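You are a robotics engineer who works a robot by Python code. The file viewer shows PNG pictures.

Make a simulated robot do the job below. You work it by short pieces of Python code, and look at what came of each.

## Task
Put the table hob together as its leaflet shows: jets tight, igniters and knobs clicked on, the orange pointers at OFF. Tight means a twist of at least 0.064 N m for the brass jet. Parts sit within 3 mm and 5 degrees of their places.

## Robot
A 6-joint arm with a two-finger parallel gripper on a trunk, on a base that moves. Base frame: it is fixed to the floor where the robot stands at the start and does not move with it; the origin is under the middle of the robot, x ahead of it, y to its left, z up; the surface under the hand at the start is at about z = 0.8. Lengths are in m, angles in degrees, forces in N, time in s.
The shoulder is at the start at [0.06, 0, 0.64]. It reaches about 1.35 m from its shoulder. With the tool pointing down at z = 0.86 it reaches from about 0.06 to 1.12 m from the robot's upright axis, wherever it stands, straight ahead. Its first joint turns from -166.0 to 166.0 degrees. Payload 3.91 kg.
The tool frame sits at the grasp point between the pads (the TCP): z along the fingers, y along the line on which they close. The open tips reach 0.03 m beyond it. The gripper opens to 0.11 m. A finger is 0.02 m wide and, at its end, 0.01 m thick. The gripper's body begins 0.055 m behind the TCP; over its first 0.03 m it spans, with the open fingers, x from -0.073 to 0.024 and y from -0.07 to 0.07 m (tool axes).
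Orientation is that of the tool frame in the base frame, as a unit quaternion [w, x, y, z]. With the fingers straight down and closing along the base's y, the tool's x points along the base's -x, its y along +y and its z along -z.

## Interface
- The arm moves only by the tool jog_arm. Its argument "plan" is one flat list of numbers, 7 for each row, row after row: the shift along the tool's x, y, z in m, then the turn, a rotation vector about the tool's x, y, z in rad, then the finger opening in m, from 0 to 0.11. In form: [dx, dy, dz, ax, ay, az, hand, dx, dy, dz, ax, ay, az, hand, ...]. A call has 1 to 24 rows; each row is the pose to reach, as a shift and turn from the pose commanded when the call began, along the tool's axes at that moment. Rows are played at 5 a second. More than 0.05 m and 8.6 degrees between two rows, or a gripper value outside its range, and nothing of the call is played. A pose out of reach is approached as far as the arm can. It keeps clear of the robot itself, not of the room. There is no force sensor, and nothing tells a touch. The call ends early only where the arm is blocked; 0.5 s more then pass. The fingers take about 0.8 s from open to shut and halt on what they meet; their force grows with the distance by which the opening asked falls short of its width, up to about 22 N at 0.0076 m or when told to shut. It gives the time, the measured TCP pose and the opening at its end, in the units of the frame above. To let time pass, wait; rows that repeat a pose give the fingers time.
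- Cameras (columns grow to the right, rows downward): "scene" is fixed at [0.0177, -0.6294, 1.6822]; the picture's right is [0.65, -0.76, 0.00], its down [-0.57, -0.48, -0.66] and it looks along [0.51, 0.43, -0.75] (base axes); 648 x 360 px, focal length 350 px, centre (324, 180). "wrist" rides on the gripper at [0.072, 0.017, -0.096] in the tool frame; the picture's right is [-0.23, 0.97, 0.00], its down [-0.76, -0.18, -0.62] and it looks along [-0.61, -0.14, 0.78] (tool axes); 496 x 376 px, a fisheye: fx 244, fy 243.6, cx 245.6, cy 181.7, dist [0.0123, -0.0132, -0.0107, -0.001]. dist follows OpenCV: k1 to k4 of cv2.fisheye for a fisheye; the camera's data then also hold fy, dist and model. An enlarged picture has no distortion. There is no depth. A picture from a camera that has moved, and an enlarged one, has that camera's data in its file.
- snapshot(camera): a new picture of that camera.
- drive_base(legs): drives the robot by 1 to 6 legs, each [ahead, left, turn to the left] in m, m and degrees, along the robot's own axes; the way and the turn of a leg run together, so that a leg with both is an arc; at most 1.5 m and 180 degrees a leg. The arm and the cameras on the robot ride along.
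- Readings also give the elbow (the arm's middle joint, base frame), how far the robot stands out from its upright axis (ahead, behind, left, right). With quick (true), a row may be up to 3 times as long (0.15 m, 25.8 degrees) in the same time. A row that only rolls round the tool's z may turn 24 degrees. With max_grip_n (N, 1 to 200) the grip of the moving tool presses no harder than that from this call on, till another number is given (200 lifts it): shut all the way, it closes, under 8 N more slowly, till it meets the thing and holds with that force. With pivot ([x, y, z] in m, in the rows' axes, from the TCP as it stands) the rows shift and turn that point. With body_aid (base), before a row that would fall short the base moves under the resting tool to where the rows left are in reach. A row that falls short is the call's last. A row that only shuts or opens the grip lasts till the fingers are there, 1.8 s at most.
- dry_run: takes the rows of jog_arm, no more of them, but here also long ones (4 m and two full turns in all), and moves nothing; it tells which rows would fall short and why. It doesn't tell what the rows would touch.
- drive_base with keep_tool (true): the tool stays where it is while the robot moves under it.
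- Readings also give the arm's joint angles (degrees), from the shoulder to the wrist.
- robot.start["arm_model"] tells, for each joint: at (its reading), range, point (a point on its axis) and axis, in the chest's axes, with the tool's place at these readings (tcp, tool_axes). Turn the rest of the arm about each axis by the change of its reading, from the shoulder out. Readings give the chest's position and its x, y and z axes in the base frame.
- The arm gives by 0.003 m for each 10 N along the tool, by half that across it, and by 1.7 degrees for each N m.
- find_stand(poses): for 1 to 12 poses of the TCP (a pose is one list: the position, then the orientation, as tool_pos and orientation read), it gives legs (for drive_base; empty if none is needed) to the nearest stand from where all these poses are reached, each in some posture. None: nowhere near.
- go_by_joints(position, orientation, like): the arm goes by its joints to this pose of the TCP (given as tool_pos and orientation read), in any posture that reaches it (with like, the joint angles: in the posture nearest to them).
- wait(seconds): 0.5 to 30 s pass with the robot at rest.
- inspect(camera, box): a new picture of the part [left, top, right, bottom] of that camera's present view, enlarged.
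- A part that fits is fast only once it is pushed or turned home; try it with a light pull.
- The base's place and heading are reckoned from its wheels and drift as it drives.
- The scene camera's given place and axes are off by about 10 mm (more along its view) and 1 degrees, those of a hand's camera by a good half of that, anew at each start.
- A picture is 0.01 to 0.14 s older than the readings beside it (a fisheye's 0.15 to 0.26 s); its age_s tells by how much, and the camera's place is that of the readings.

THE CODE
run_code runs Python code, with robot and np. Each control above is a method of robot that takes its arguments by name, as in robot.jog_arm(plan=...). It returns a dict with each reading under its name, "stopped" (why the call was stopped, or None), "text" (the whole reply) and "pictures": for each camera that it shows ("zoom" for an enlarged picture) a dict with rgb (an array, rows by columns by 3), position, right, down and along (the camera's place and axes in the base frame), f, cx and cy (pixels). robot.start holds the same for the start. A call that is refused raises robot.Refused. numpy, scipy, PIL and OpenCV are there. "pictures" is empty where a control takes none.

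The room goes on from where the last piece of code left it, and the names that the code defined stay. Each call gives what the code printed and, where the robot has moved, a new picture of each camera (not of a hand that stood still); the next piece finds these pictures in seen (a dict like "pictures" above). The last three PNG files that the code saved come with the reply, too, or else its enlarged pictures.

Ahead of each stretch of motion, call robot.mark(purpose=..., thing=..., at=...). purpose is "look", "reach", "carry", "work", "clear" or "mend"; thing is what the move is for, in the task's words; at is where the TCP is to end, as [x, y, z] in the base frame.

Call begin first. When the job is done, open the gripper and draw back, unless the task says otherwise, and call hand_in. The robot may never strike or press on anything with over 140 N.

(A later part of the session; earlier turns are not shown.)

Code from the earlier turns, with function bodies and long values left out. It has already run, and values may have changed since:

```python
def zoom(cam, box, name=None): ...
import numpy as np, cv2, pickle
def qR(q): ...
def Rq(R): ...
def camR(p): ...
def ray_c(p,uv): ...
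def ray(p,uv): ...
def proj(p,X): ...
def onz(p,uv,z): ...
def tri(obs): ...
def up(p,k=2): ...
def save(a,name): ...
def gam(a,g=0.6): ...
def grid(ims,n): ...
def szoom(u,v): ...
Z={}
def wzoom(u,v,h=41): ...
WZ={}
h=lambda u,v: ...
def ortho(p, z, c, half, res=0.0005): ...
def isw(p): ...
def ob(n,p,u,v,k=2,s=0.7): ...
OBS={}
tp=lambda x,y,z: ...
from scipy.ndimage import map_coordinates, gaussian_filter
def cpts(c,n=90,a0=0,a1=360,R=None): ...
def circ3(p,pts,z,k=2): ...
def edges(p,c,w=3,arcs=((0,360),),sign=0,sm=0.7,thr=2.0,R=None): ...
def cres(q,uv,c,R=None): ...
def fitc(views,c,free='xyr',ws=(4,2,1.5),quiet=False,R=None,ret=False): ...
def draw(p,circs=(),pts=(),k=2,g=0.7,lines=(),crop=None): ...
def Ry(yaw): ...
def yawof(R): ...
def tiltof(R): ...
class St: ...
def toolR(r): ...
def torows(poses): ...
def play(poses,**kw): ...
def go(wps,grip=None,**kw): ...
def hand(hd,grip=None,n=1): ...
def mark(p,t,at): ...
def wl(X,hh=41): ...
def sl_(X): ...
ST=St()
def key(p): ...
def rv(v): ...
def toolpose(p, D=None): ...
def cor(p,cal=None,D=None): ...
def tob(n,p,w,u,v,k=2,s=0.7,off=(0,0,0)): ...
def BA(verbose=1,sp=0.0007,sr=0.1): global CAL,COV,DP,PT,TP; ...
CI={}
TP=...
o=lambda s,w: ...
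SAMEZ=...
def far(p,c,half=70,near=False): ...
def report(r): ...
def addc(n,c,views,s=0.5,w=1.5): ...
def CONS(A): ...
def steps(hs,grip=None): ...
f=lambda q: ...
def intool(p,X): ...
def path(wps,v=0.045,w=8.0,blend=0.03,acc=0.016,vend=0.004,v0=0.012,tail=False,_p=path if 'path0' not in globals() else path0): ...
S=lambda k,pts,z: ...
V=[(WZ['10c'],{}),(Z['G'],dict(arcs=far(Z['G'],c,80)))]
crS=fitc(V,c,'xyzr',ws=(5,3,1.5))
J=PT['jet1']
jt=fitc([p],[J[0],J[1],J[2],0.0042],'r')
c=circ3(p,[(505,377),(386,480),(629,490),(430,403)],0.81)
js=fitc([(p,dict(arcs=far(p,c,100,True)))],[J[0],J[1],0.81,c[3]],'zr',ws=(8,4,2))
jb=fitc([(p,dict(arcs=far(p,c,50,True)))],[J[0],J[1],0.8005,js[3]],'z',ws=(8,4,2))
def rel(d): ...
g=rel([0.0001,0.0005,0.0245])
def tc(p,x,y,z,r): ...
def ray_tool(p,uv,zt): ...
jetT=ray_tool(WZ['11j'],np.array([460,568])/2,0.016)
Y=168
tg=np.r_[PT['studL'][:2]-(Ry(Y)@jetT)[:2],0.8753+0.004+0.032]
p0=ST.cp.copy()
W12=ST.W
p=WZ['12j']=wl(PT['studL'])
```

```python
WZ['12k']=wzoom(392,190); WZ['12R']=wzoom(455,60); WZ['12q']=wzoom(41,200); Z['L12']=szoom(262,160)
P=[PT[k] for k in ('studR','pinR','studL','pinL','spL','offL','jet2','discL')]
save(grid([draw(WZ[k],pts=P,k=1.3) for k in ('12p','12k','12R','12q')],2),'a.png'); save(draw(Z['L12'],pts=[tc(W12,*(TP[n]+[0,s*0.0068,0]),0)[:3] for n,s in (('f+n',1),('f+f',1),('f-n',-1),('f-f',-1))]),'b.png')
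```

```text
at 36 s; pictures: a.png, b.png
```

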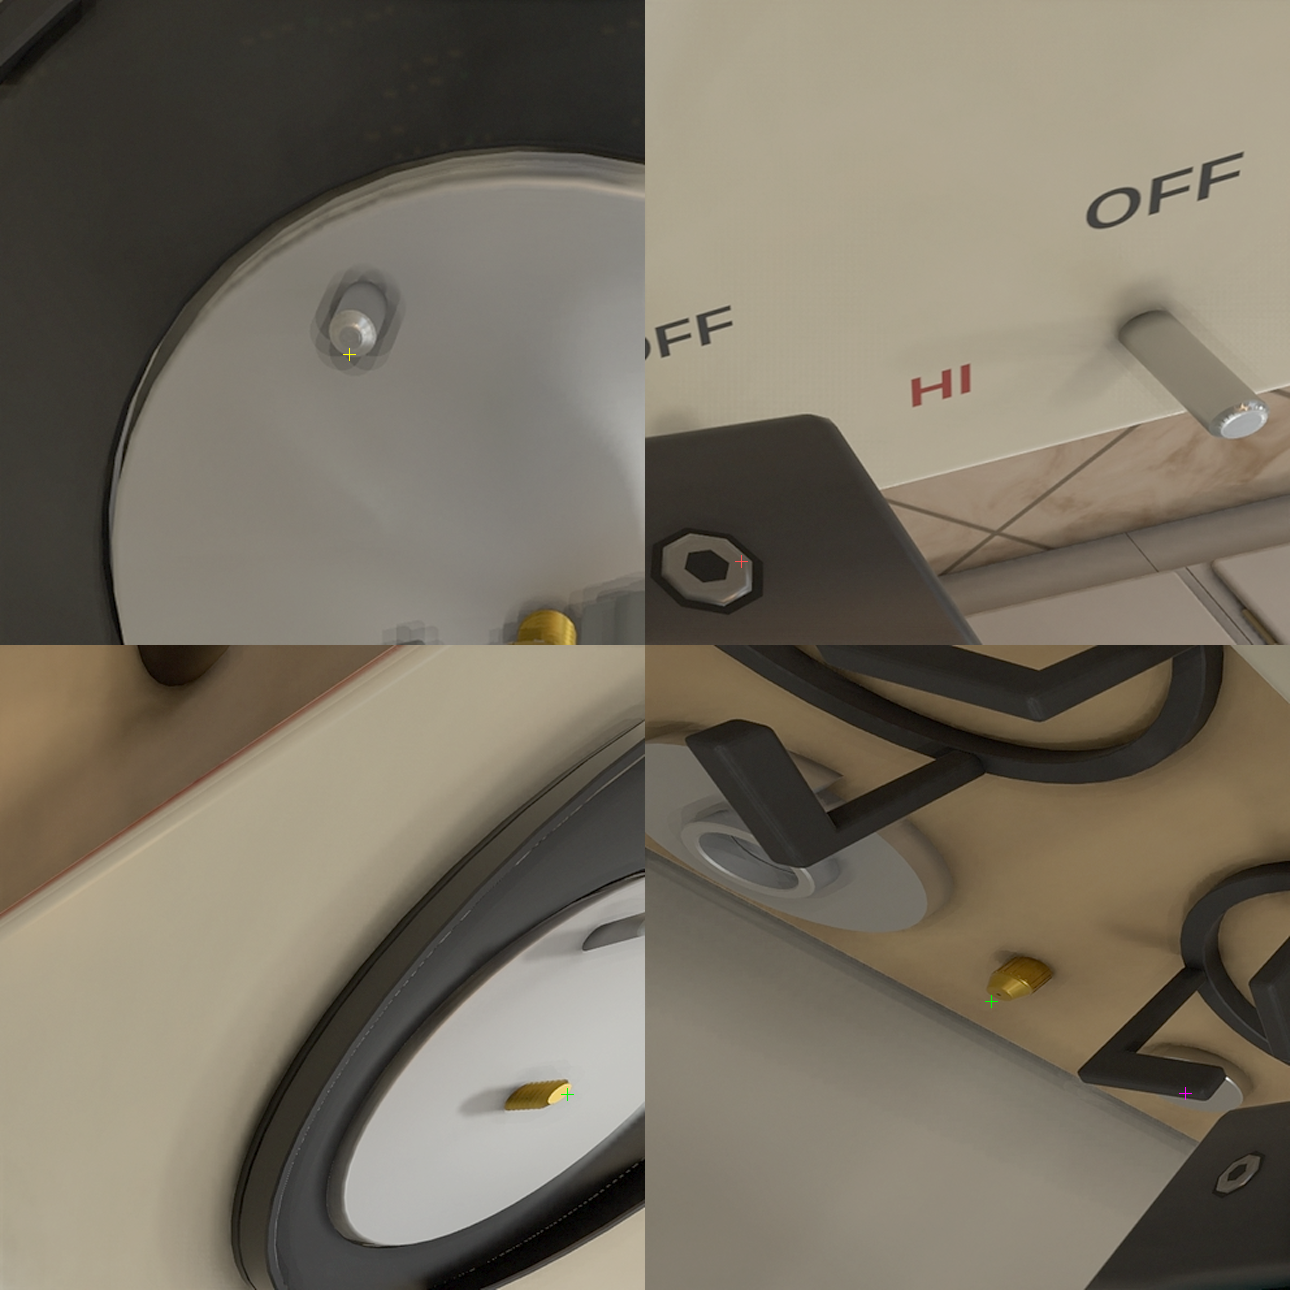

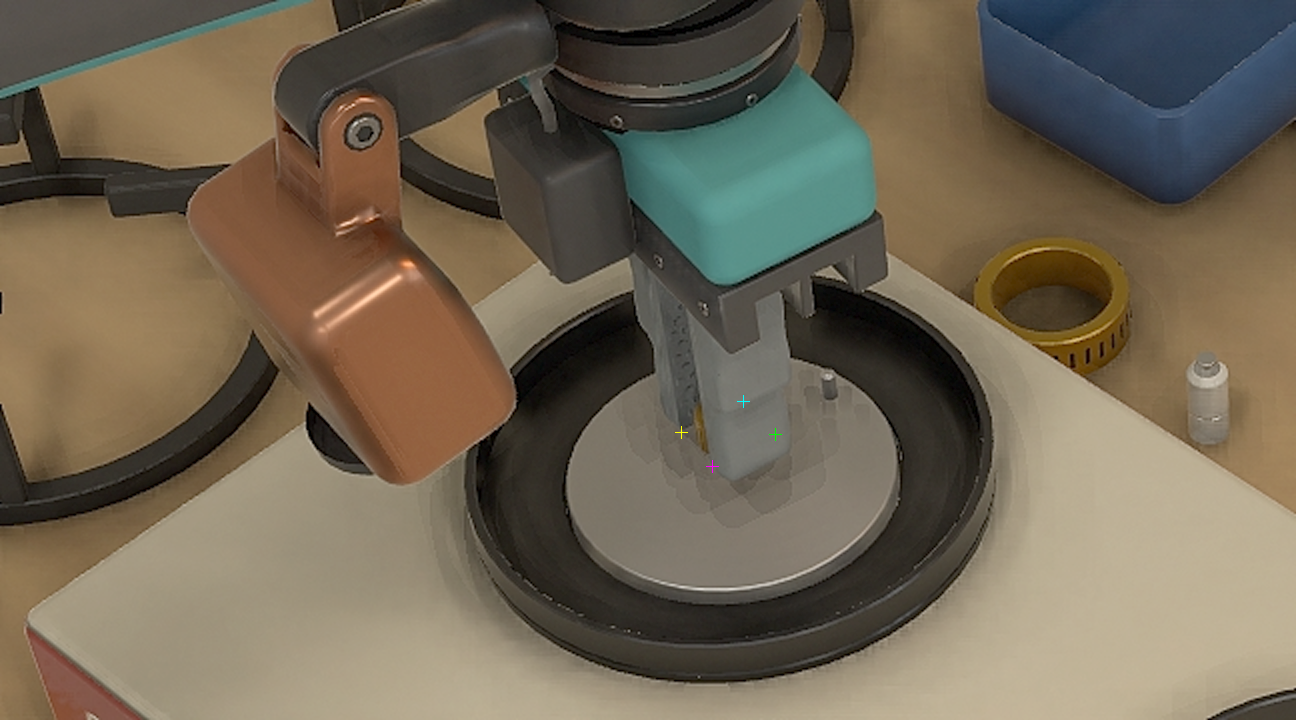

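```python
ob('pinL',WZ['12p'],352,338,1.3,1); ob('offR',WZ['12k'],1113-645,208,1.3); ob('offR',Z['K'],818,379); ob('spR',WZ['12k'],1240-645,423,1.3); ob('spR',Z['K'],738,414)
ob('studR',WZ['12R'],559,1093-645,1.3,1); ob('jet2',WZ['12q'],998-645,995-645,1.3)
TP['b+1']=TP['s+1']*[-1,1,1]; TP['b+2']=TP['s+2']*[-1,1,1]
tob('b+1',Z['L12'],W12,658,261); tob('b+2',Z['L12'],W12,703,309)
SAMEZ+=[('spL','spR',0.0002),('offL','offR',0.0002)]
CONS1=CONS
def CONS(A):
    r=CONS1(A)
    for a,b in (('b+1','s+1'),('b+2','s+2')): r+=list((A[a]*[-1,1,1]-A[b])/1e-4)
    return r
BA(0)
def arcs_t(W,arcs):
    # arcs given in the tool's angle (0 = camera side) -> world angles
    y=yawof(toolpose(W)[1]); return tuple((y+180+a,y+180+b) for a,b in arcs)
AR=arcs_t(W12,((65,110),(172,184),(245,290)))
p=WZ['12s']; c=fitc([(p,dict(arcs=AR,sign=-1))],CI['seatL'],'xyz'); 
addc('seatL',c,[(p,dict(arcs=AR,sign=-1))])
BA(0); print(PT['studL'],PT['pinL'],CI['seatL'],PT['spL'],PT['spR'])
jetT=ray_tool(WZ['12j'],np.array([486,702])/2,0.016); print('jet',jetT,'stud',intool(W12,PT['studL']), toolpose(W12)[0]-ST.cp)
save(draw(WZ['12j'],pts=[PT['studL']],circs=[np.r_[PT['studL'][:2],0.8671,0.003]]),'a.png'); save(draw(WZ['12s'],[CI['seatL']],[PT['pinL']]),'b.png')
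```

```text
cost 56.6 n 1020
scene rot [ 0.36    0.4138 -0.1971] t [-6.5277 -3.4068  5.9775]
wrist rot [ 0.3275 -0.0261 -0.233 ] +- [0.0731 0.0632 0.0615] t [ 2.4861 11.1144 -4.48  ] +- [0.2344 0.1347 0.5194]
pose 0 [-0.02 -0.    0.03] [-0.48 -0.19 -1.04]
pose 1 [ 0.06 -0.03  0.05] [ 0.08  1.14 -0.05]
pose 2 [ 0.09 -0.04  0.03] [-0.63  0.06  1.78]
pose 3 [-0.07  0.07 -0.05] [-0.18 -0.3  -0.1 ]
pose 4 [-0.04  0.01 -0.13] [-0.21 -0.54 -0.42]
pose 5 [-0.2   0.01 -0.1 ] [ 0.27 -0.18 -0.24]
pose 6 [0.14 0.01 0.04] [ 1.07 -0.26  0.12]
pose 7 [ 0.04 -0.01  0.03] [0.45 0.3  0.23]
pinR s [ 0.2 -1.1] [ 0.11 -0.56]
studL w4 [-0.1  0.7] [-0.07  0.54]
pinL w3 [ 0.5 -3.2] [ 0.09 -0.6 ]
ign1 w0 [0.1 1.3] [0.07 0.67]
ign1 w4 [1.  0.2] [0.55 0.14]
spL s [-1.2  0.2] [-0.58  0.09]
f+n s [-1.5  0.6] [-0.66  0.27]
f+n s [1.  1.3] [0.5  0.59]
f+f w0 [ -0.1 -11.3] [-0.01 -1.48]
f+f s [-1.2 -0.8] [-0.55 -0.37]
[0.503  0.0092 0.8661 0.0439] n 30 med px 0.12 inl 0.97
cost 62.1 n 1049
scene rot [ 0.3661  0.4128 -0.1986] t [-6.4927 -3.253   6.1216]
wrist rot [ 0.316  -0.0213 -0.2291] +- [0.0734 0.0633 0.0616] t [ 2.5176 11.106  -4.4563] +- [0.237  0.1351 0.5215]
pose 0 [-0.03 -0.    0.03] [-0.56 -0.27 -1.09]
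pose 1 [ 0.05 -0.05  0.06] [0.05 1.06 0.  ]
pose 2 [ 0.09 -0.06  0.04] [-0.47  0.3   1.96]
pose 3 [-0.09  0.07 -0.06] [-0.17 -0.37 -0.16]
pose 4 [-0.05  0.02 -0.13] [-0.24 -0.56 -0.43]
pose 5 [-0.2   0.01 -0.1 ] [ 0.25 -0.19 -0.24]
pose 6 [0.13 0.01 0.04] [ 1.07 -0.26  0.12]
pose 7 [ 0.04 -0.01  0.02] [0.43 0.28 0.22]
studR w2 [ 0.8 -0.2] [ 0.67 -0.15]
pinR s [ 0.3 -1.2] [ 0.15 -0.58]
pinL s [-0.2 -1.1] [-0.1  -0.58]
ign1 w0 [0.2 1.3] [0.1  0.69]
ign1 w4 [1.  0.2] [0.56 0.13]
spL s [-1.1  0.2] [-0.55  0.08]
f+n s [-1.5  0.7] [-0.67  0.33]
f+n s [1.1 1.3] [0.5 0.6]
f+f w0 [ -0.1 -11.3] [-0.01 -1.47]
f+f s [-1.2 -0.7] [-0.55 -0.31]
b+1 s [-0.4 -1.4] [-0.22 -0.68]
b+2 s [-0.3 -1.7] [-0.17 -0.8 ]
[0.5034 0.0095 0.8752] [0.5396 0.0088 0.876 ] [0.5034 0.0094 0.867  0.0437] [ 0.3767 -0.0626  0.8811] [ 0.3764 -0.1344  0.881 ]
jet [-0.0005  0.0002  0.016 ] stud [-0.      0.0007  0.0369] [-0.0002  0.0003  0.0008]
at 36 s; pictures: a.png, b.png
```

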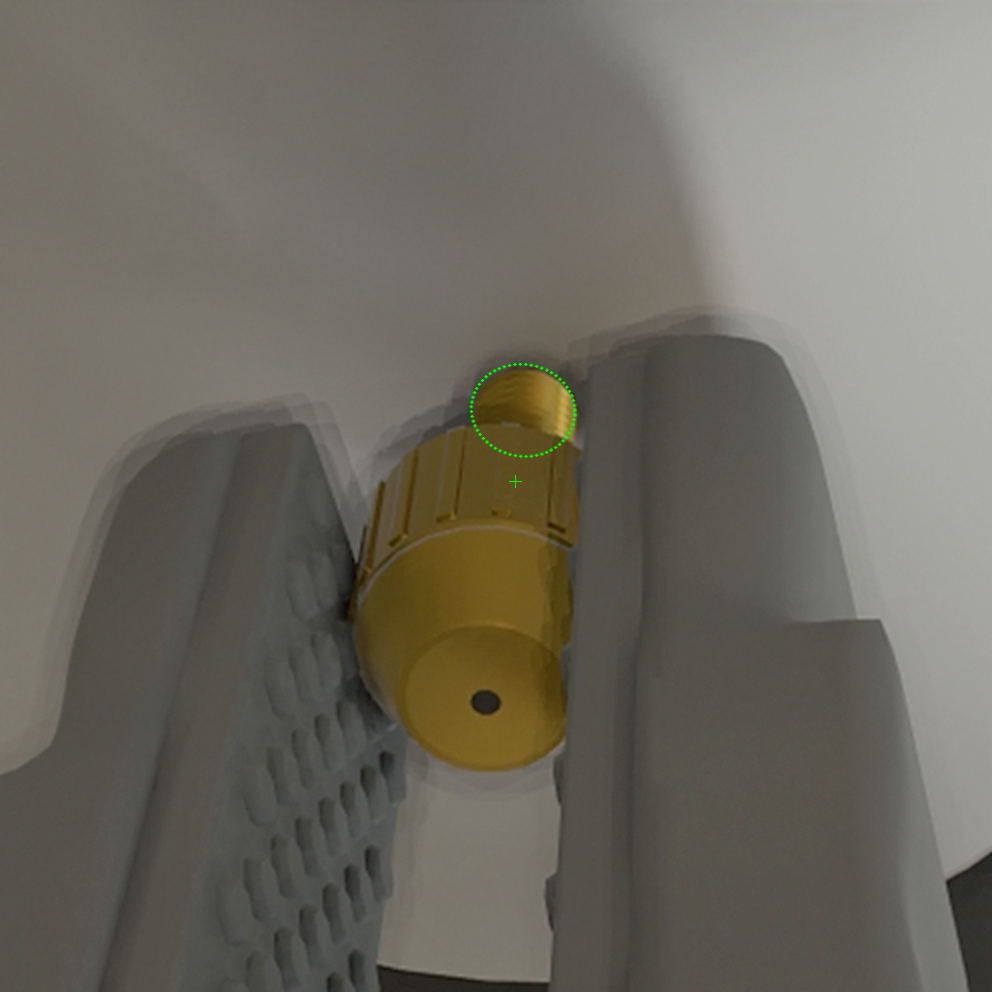

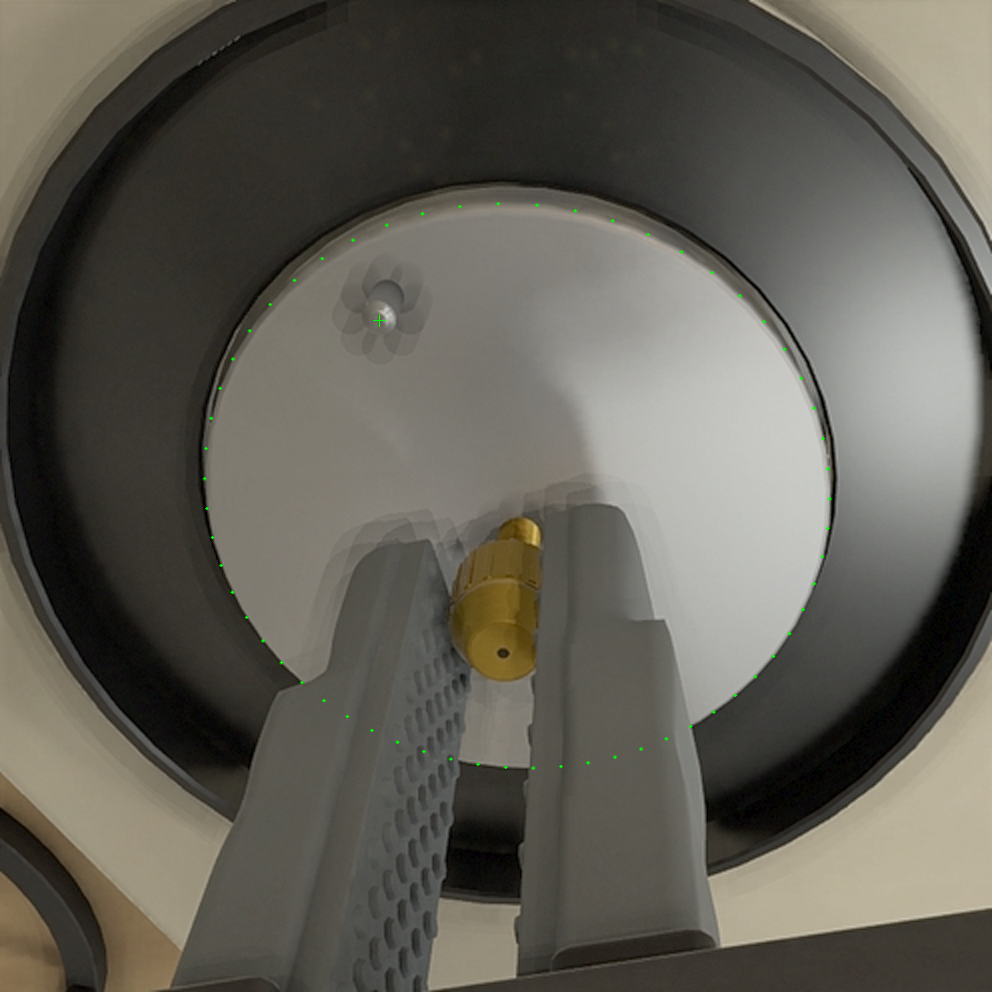

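```python
def seat_t(n,show=None,arcs=((65,110),(172,184),(245,290)),hh=90):
    p=wl(CI[n][:3],hh); A=arcs_t(p,arcs)
    c=fitc([(p,dict(arcs=A,sign=-1))],CI[n],'xyz',ws=(8,4,2,1.5),quiet=False)
    if show: save(draw(p,[c]),show)
    return intool(p,c)
s0=intool(W12,fitc([(WZ['12s'],dict(arcs=AR,sign=-1))],CI['seatL'],'xyz')); print(s0)
c0=ST.cp.copy()
g=rel([0.0003,0.0005,0.0076])
mark('carry','brass jet',g)
go([(g+[0,0,0.0055],),(g,)],v=0.003,v0=0.002,vend=0.001,blend=0.001,tail=True)
s1=seat_t('seatL'); print('seat in tool',s1,'moved',(s0-s1)*1000,'cmd',ST.cR.T@(ST.cp-c0)*1000)
p=wl(PT['studL']); save(draw(p,pts=[tc(p,*jetT,0)[:3]]),'a.png')
```

```text
[0.5034 0.0093 0.8668 0.0437] n 30 med px 0.12 inl 0.97
[0.     0.0009 0.0453]
t 37.3 cam-pos [0.5041 0.0106 0.904 ] -cmd [-0.   1.4  0.3] read-cmd [0.7 0.5 0.4] yaw 167.85 rot err [ 0.3   0.25 -0.15] w 0.0137 j7 -166.7 stopped None
[0.5029 0.0109 0.8674 0.0437] n 30 med px 0.11 inl 0.97
seat in tool [-0.001   0.      0.0366] moved [1.0247 0.8594 8.7114] cmd [0.3 0.5 7.6]
at 37 s; pictures: scene, wrist, a.png
```

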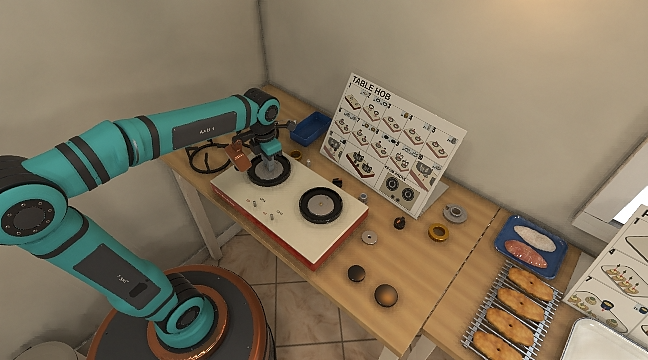

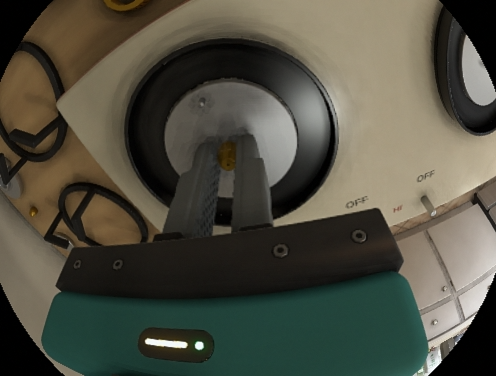

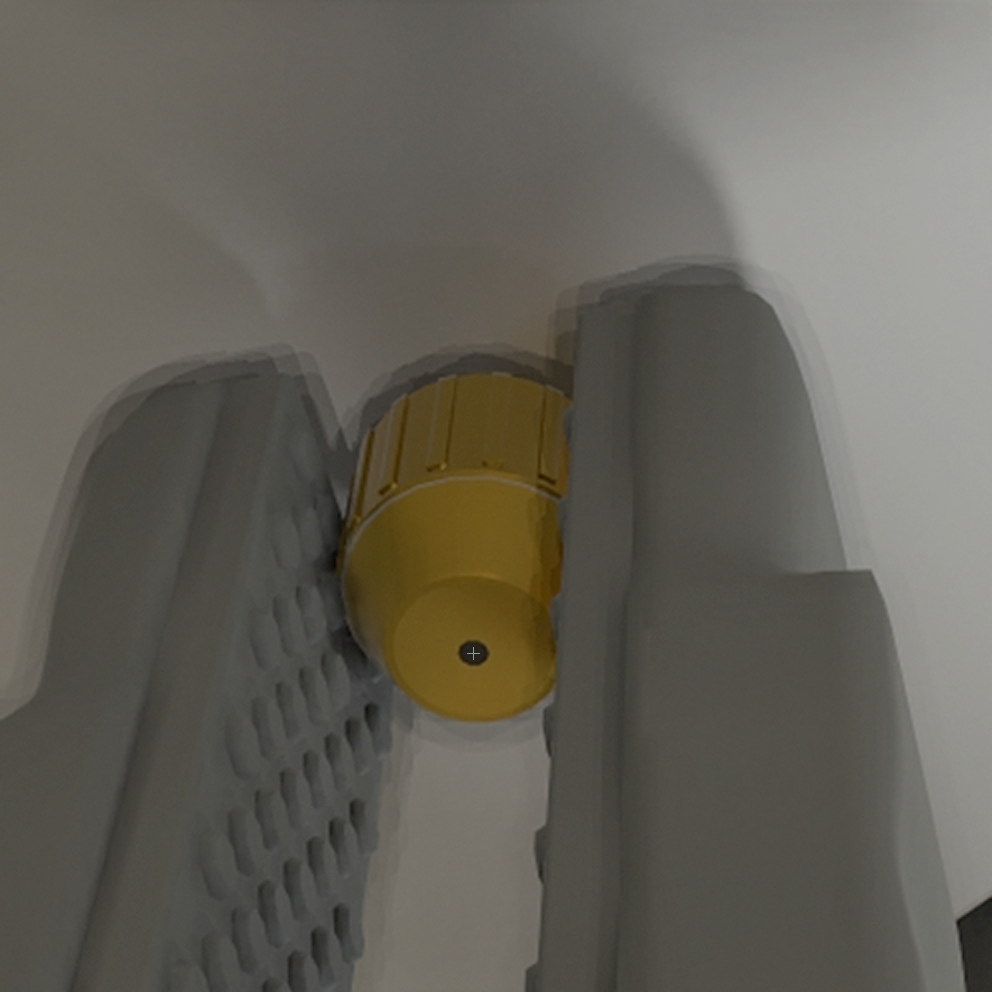

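```python
c0=ST.cp.copy()
g=rel([-0.0003,-0.0001,0.0025])
mark('work','brass jet',g)
go([(g,)],v=0.0015,v0=0.001,vend=0.0006,tail=True)
s2=seat_t('seatL'); print('seat in tool',s2,'moved',(s1-s2)*1000,'cmd',ST.cR.T@(ST.cp-c0)*1000)
p=wl(PT['studL']); save(draw(p,pts=[tc(p,*jetT,0)[:3]]),'a.png')
```

```text
t 38.0 cam-pos [0.5041 0.0105 0.9038] -cmd [0.3 1.2 2.6] read-cmd [1.  0.4 2.8] yaw 167.83 rot err [ 0.32  0.23 -0.17] w 0.0137 j7 -166.7 stopped None
[0.503  0.0109 0.8673 0.0437] n 30 med px 0.10 inl 0.97
seat in tool [-0.001   0.0001  0.0366] moved [-0.0189 -0.0237  0.0424] cmd [-0.3 -0.1  2.5]
at 38 s; pictures: scene, wrist, a.png
```

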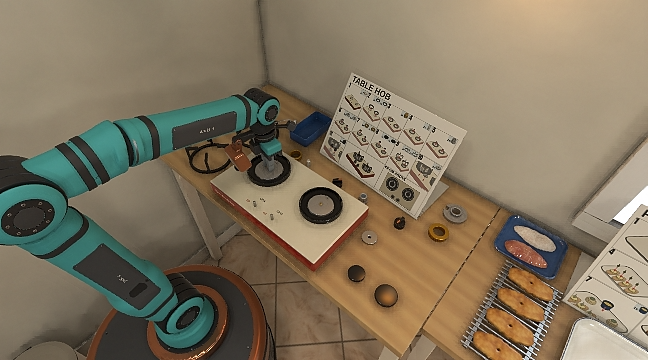

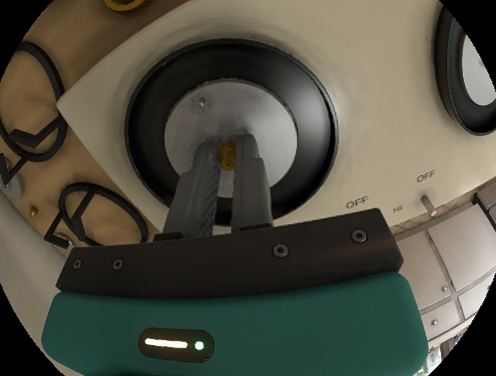

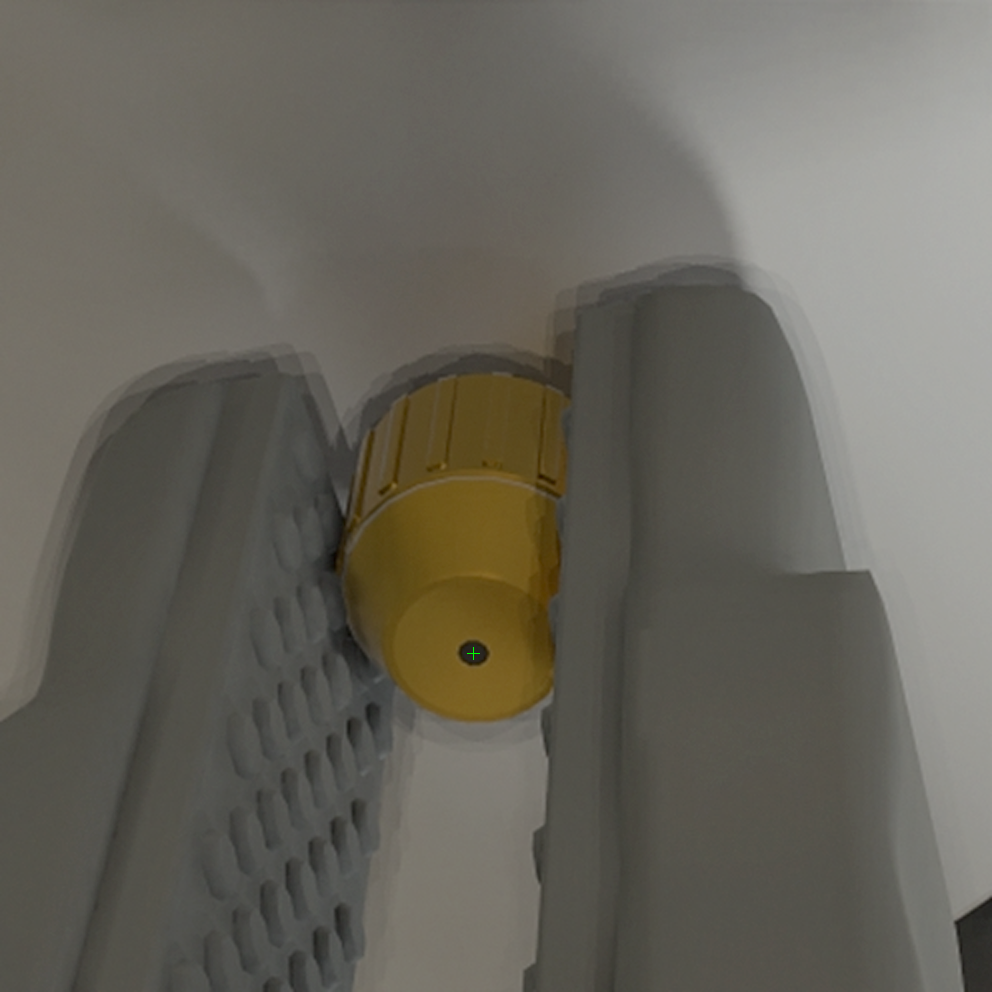

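```python
def roll(deg,piv=(0,0),step=22,grip=None,hd=None):
    # deg > 0: clockwise seen from above
    n=int(np.ceil(abs(deg)/step))+1; hd=ST.h if hd is None else hd
    wts=np.ones(n); wts[0]=0.5; wts[-1]=0.5; A=np.cumsum(wts)/wts.sum()*np.radians(deg)
    rows=[]
    for a in A: rows+=[0,0,0,0,0,float(a),float(hd)]
    kw={} if grip is None else dict(max_grip_n=grip)
    pv=np.array([piv[0],piv[1],0.])
    if np.abs(pv).max()>0: kw['pivot']=[float(x) for x in pv]
    r=robot.jog_arm(plan=rows,**kw)
    P=ST.cp+ST.cR@pv; ST.cR=ST.cR@rv([0,0,A[-1]]); ST.cp=P-ST.cR@pv; ST.h=hd
    report(r)
    if r['stopped']: raise RuntimeError(r['stopped'])
piv=(-0.0007,0.0001)
roll(168,piv)
s3=seat_t('seatL'); print('seat in tool',s3,'moved',(s2-s3)*1000)
p=wl(PT['studL']); save(draw(p,pts=[tc(p,*jetT,0)[:3]]),'a.png')
```

```text
t 40.3 cam-pos [0.5013 0.0106 0.9025] -cmd [-1.1  1.3  1.3] read-cmd [-2.7  1.1  2.1] yaw 0.33 rot err [-0.07  0.18  0.33] w 0.0137 j7 1.1 stopped None
[0.5024 0.0107 0.8672 0.0437] n 28 med px 0.13 inl 1.00
seat in tool [-0.0012  0.0001  0.0353] moved [ 0.2808 -0.0812  1.2852]
at 40 s; pictures: scene, wrist, a.png
```

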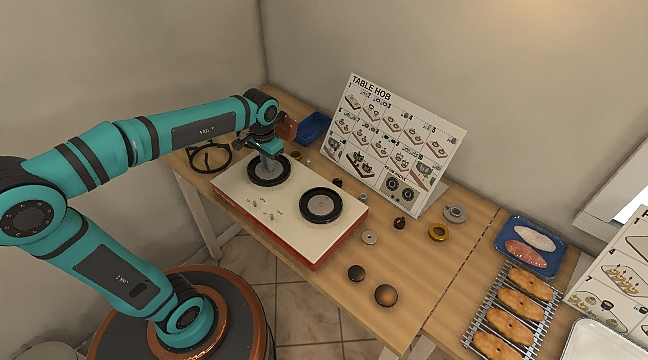

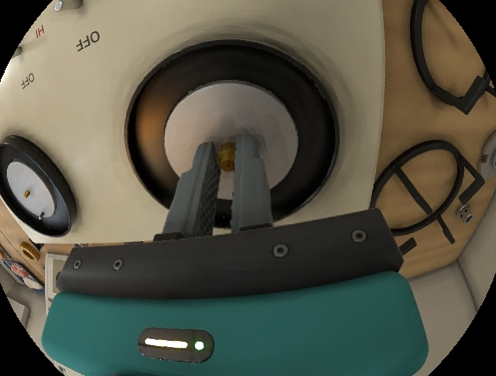

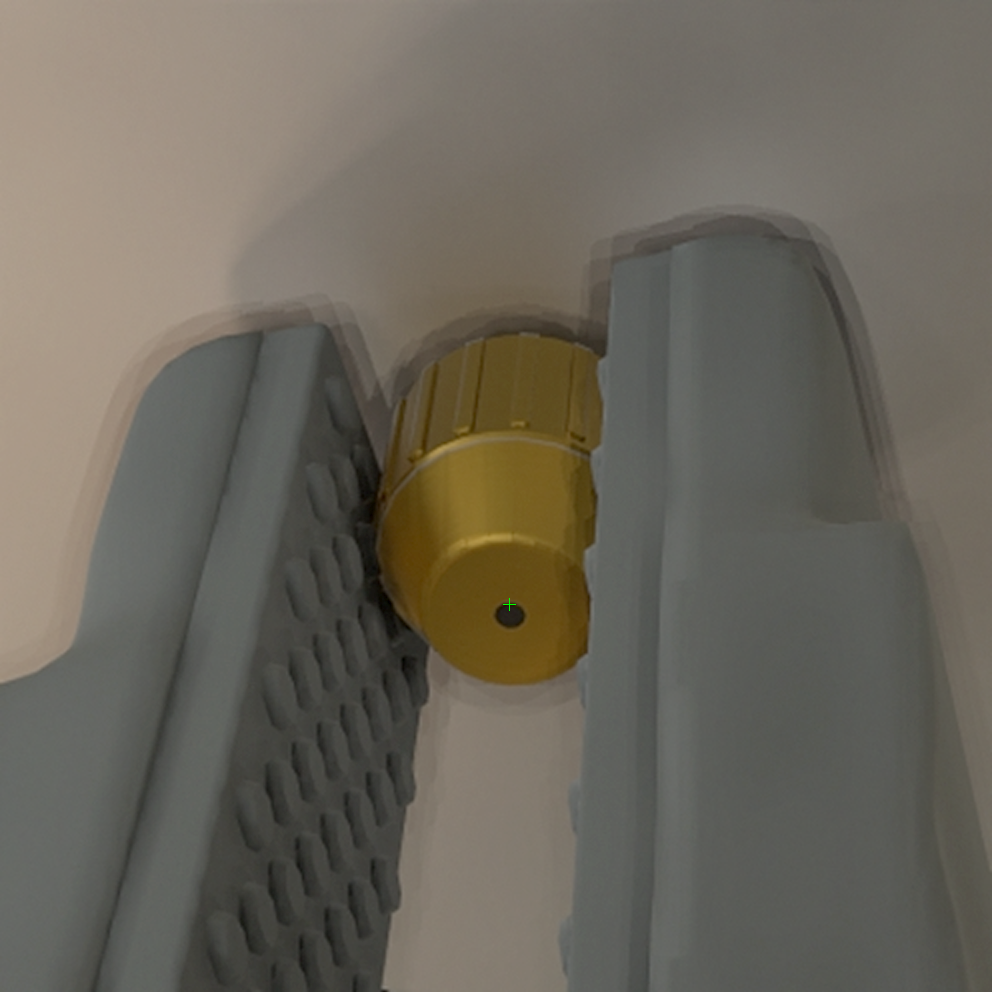

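```python
def darkdot(p,X,w=14):
    u=proj(cor(p),X)[0]; l,t=int(u[0])-w,int(u[1])-w
    g=p['rgb'][t:t+2*w+1,l:l+2*w+1].astype(float); s=g[...,0]-g[...,2]
    m=np.clip((np.median(s)*0.6-s),0,None); 
    from scipy.ndimage import label
    lb,n=label(m>0); i=lb[np.unravel_index(np.argmax(gaussian_filter(m,3)),m.shape)]; m=(lb==i)*np.minimum(m,0.5*m.max())
    yy,xx=np.mgrid[:2*w+1,:2*w+1]
    return np.array([l+(m*xx).sum()/m.sum()+.5,t+(m*yy).sum()/m.sum()+.5])
def jet_h(p,uv,s):
    T,R=toolpose(p); q=cor(p); o=R.T@(q['position']-T); d=ray(q,uv)[0]@R
    t=((s[:2]-o[:2])@d[:2])/(d[:2]@d[:2]); X=o+d*t
    return X,(s[2]-X[2])*1000
uv=darkdot(p,tc(p,*jetT,0)[:3]); print(uv*2,jet_h(p,uv,s3))
uv0=proj(cor(p),tc(p,*jetT,0)[:3])[0]; print('before',jet_h(p,uv0,s2))
piv=(-0.0009,0.0001)
roll(168,piv)
s4=seat_t('seatL'); print('seat in tool',s4,'moved',(s3-s4)*1000)
p=wl(PT['studL']); uv=darkdot(p,tc(p,*jetT,0)[:3]); print(uv*2,jet_h(p,uv,s4)); save(draw(p,pts=[tc(p,*jetT,0)[:3]]),'a.png')
```

```text
[510.0331 615.394 ] (array([-0.0012,  0.    ,  0.0161]), np.float64(19.187214271614344))
before (array([-0.0009, -0.    ,  0.0167]), np.float64(19.892241735899812))
t 42.6 cam-pos [0.5041 0.0106 0.9017] -cmd [-0.1  0.9  0.5] read-cmd [-2.1  1.6  0.5] yaw -168.14 rot err [-0.23 -0.16 -0.14] w 0.0137 j7 169.7 stopped None
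[0.503  0.0102 0.8668 0.0437] n 30 med px 0.13 inl 1.00
seat in tool [-0.0012 -0.0001  0.0349] moved [-0.0773  0.2173  0.3518]
[472.1939 625.514 ] (array([-0.0012, -0.    ,  0.0163]), np.float64(18.658123498807424))
at 43 s; pictures: scene, wrist, a.png
```

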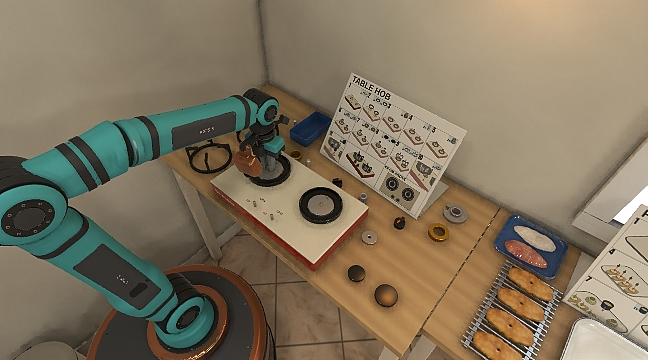

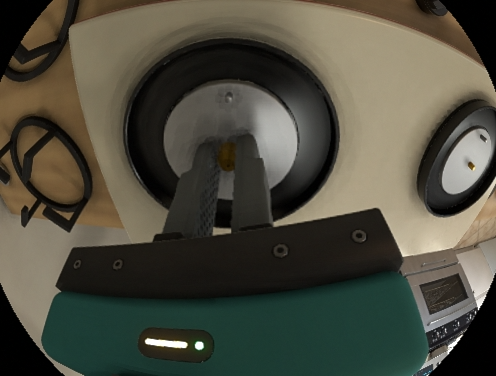

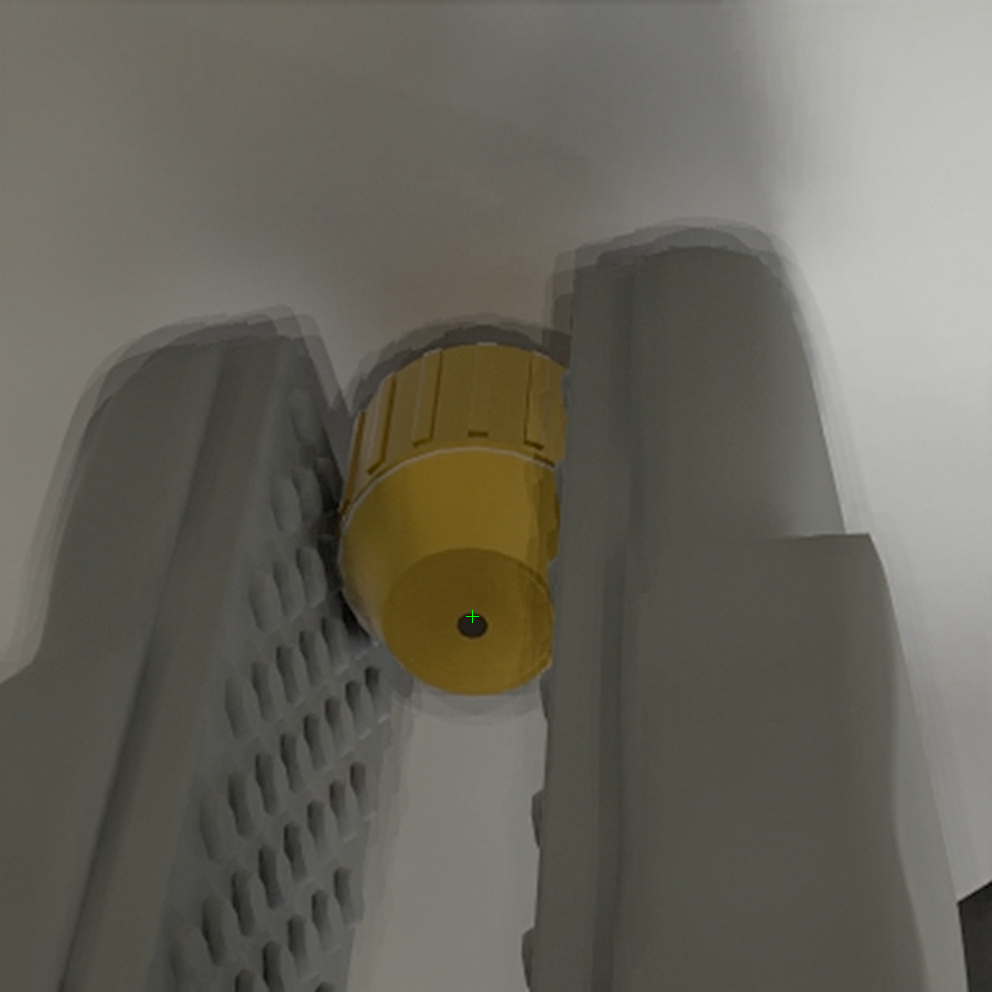

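```python
def ramp(deg,step=23.5):
    n=int(np.ceil(abs(deg)/step))+1
    wts=np.ones(n); wts[0]=0.5; wts[-1]=0.5
    return np.cumsum(wts)/wts.sum()*np.radians(deg)
def regrip(deg,newp,hopen=0.021,hshut=0.009,grip=200):
    # open, wind back by deg about the tool's own axis (shifted to newp), close
    c,R=ST.cp.copy(),ST.cR.copy()
    ps=[(c,R,hopen),(newp,R,hopen)]+[(newp,R@rv([0,0,-a]),hopen) for a in ramp(deg)]
    ps+=[(newp,ps[-1][1],hshut)]
    return play(ps,max_grip_n=grip)
def jetlook(n,zt=0.0165,name='a.png'):
    s=seat_t(n); p=wl(CI[n][:3]+[0,0,0.009]); X=tc(p,s[0],s[1],zt,0)[:3]
    uv=darkdot(p,X,18); print('seat in tool',s,'jet top',jet_h(p,uv,s)); 
    if name: save(draw(p,pts=[X]),name)
    return p
regrip(336,np.array([0.5032,0.0094,ST.cp[2]-0.0012]))
pa=jetlook('seatL',name='a.png')
roll(336,step=23.5)
pb=jetlook('seatL',name='b.png')
```

```text
t 47.6 cam-pos [0.504  0.0105 0.9005] -cmd [0.8 1.1 0.5] read-cmd [-1.   1.6  1. ] yaw 168.19 rot err [0.2  0.18 0.19] w 0.0136 j7 -166.9 stopped None
[0.5036 0.0106 0.8673 0.0437] n 29 med px 0.16 inl 0.97
seat in tool [-0.0003  0.0001  0.0333] jet top (array([-0.0002, -0.    ,  0.0144]), np.float64(18.832315680537754))
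t 51.3 cam-pos [0.5047 0.0101 0.8992] -cmd [ 1.5  0.7 -0.8] read-cmd [-0.9  1.   0.1] yaw -168.13 rot err [-0.2   0.09 -0.13] w 0.0136 j7 169.8 stopped None
[0.5043 0.0099 0.8668 0.0437] n 30 med px 0.18 inl 1.00
seat in tool [-0.0004 -0.      0.0324] jet top (array([-0.0004, -0.    ,  0.0147]), np.float64(17.76466705746192))
at 51 s; pictures: scene, wrist, a.png, b.png
```

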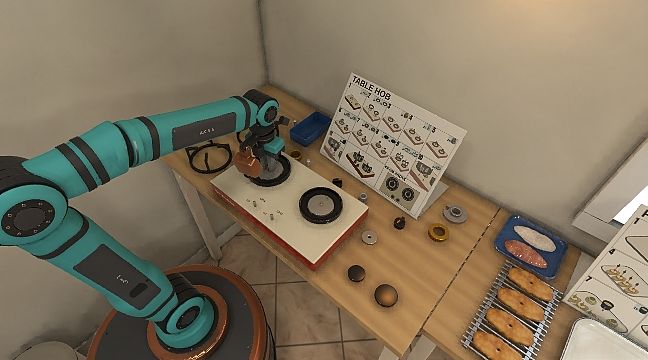

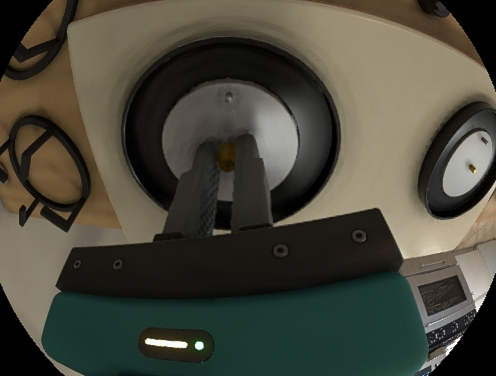

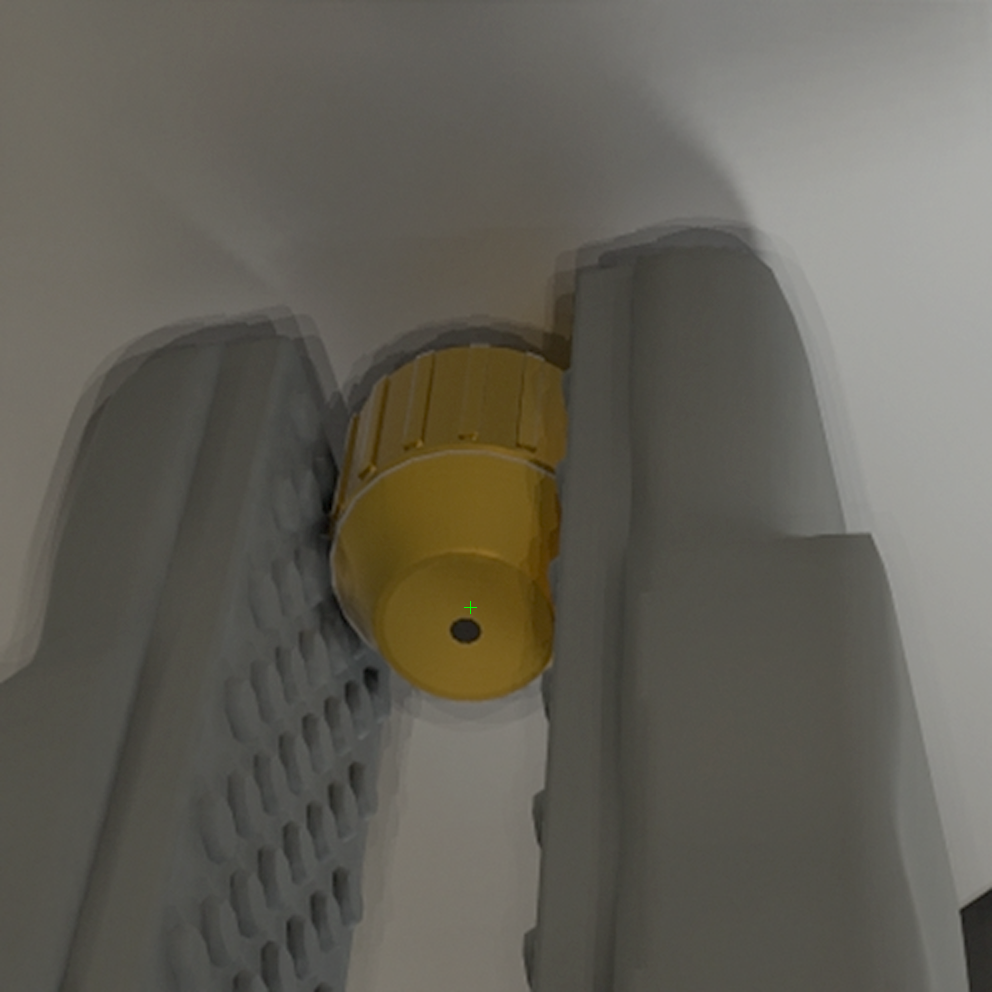

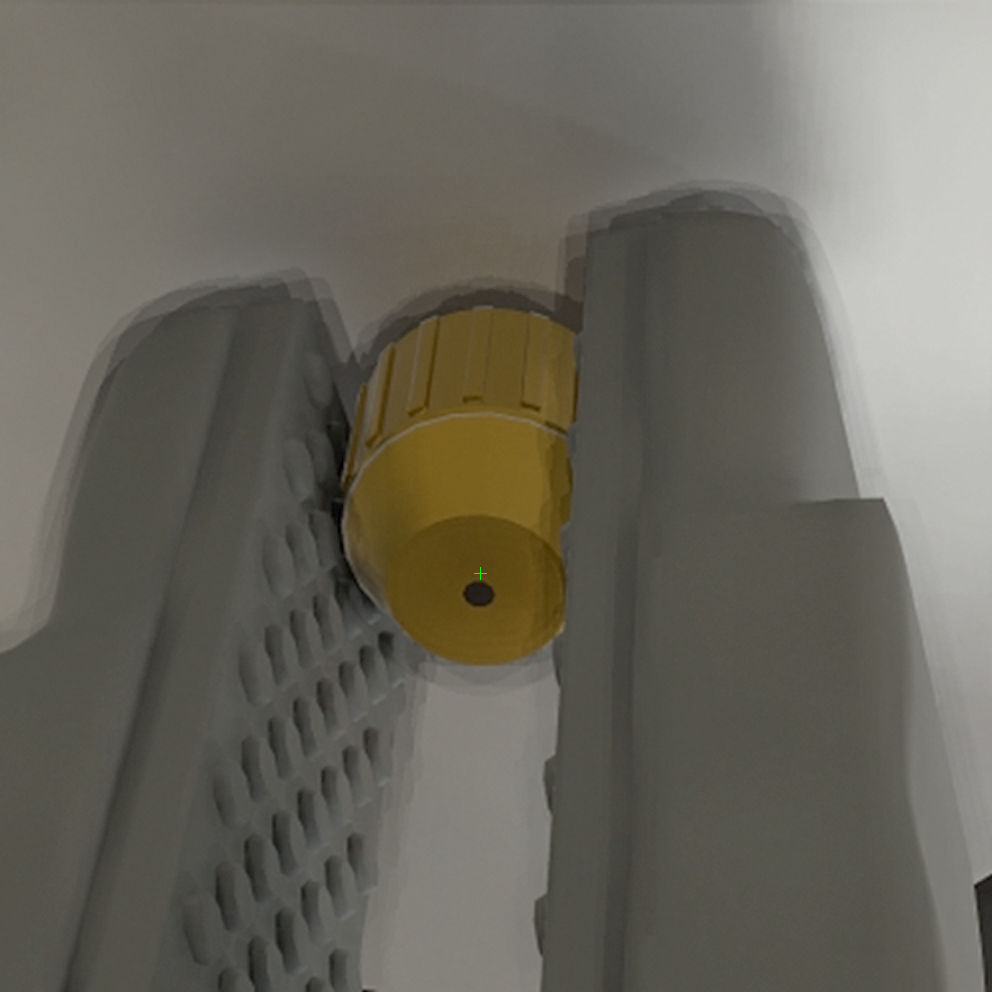

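```python
regrip(336,ST.cp.copy())
pa=jetlook('seatL',zt=0.0155,name=None)
roll(336,step=23.5)
pb=jetlook('seatL',zt=0.0155,name=None)
def jetcrop(p,zt=0.02,hh=210,k=2.4):
    return draw(p,k=k,crop=(tc(p,0,0,zt,0)[:3],hh))
save(grid([jetcrop(pa,hh=300),jetcrop(pb,hh=300)],2),'a.png')
```

```text
t 56.2 cam-pos [0.5036 0.0101 0.8997] -cmd [ 0.4  0.7 -0.3] read-cmd [-0.8  0.8  0.3] yaw 168.16 rot err [-0.01 -0.18  0.16] w 0.0137 j7 -166.9 stopped None
[0.5034 0.0101 0.8671 0.0437] n 30 med px 0.14 inl 1.00
seat in tool [-0.0003  0.0001  0.0325] jet top (array([-0.0003,  0.    ,  0.0146]), np.float64(17.8869546317357))
t 59.9 cam-pos [0.503  0.0094 0.8986] -cmd [-0.2  0.  -1.4] read-cmd [-1.4  1.1 -0.9] yaw -168.06 rot err [ 0.06 -0.01 -0.06] w 0.0136 j7 169.4 stopped None
[0.5027 0.0095 0.8668 0.0437] n 30 med px 0.15 inl 1.00
seat in tool [-0.0002 -0.      0.0318] jet top (array([-0.0002, -0.0001,  0.015 ]), np.float64(16.756090194058096))
at 60 s; pictures: scene, wrist, a.png
```

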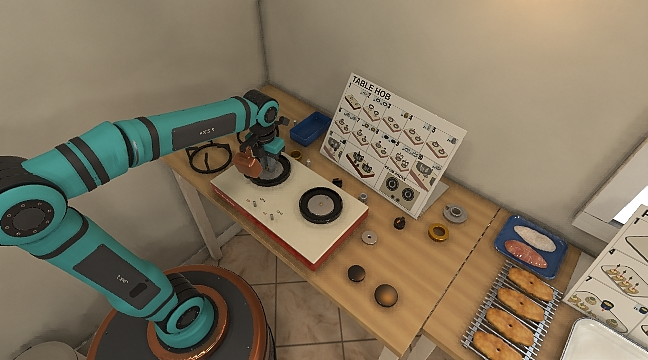

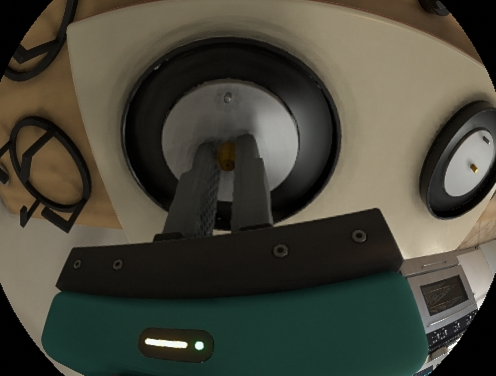

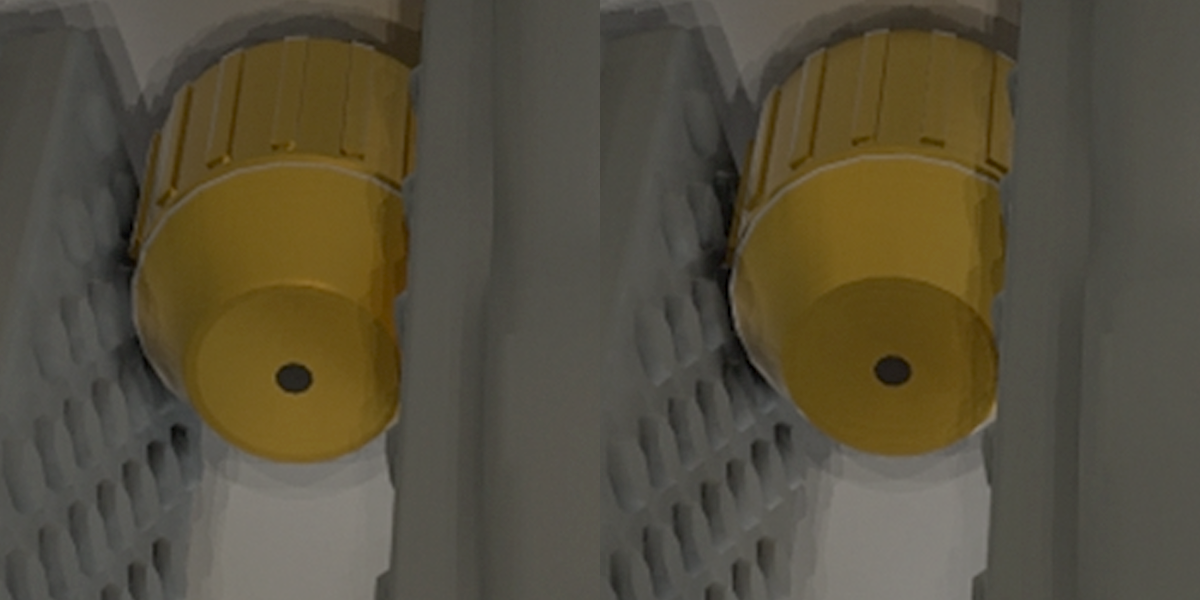

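```python
regrip(336,ST.cp.copy(),hshut=0.008)
pa=jetlook('seatL',zt=0.0155,name=None)
roll(168.75,step=23.5)
pb=jetlook('seatL',zt=0.0155,name=None)
save(grid([jetcrop(pa,hh=300),jetcrop(pb,hh=300)],2),'a.png')
```

```text
t 65.1 cam-pos [0.5037 0.0098 0.9007] -cmd [0.5 0.4 0.7] read-cmd [-0.8  0.9 -0.1] yaw 168.04 rot err [0.21 0.25 0.04] w 0.0136 j7 -166.8 stopped None
[0.5031 0.0099 0.8677 0.0437] n 30 med px 0.16 inl 0.97
seat in tool [-0.0004  0.0001  0.033 ] jet top (array([-0.0003, -0.    ,  0.016 ]), np.float64(17.003056147194453))
t 67.4 cam-pos [0.5036 0.0097 0.8991] -cmd [ 0.4  0.3 -0.9] read-cmd [-0.7  1.1 -0.4] yaw -0.88 rot err [-0.02  0.15 -0.13] w 0.0137 j7 2.2 stopped None
[0.5032 0.0097 0.8664 0.0437] n 29 med px 0.19 inl 0.97
seat in tool [0.0003 0.     0.0327] jet top (array([0.0003, 0.    , 0.016 ]), np.float64(16.7341661594663))
at 67 s; pictures: scene, wrist, a.png
```

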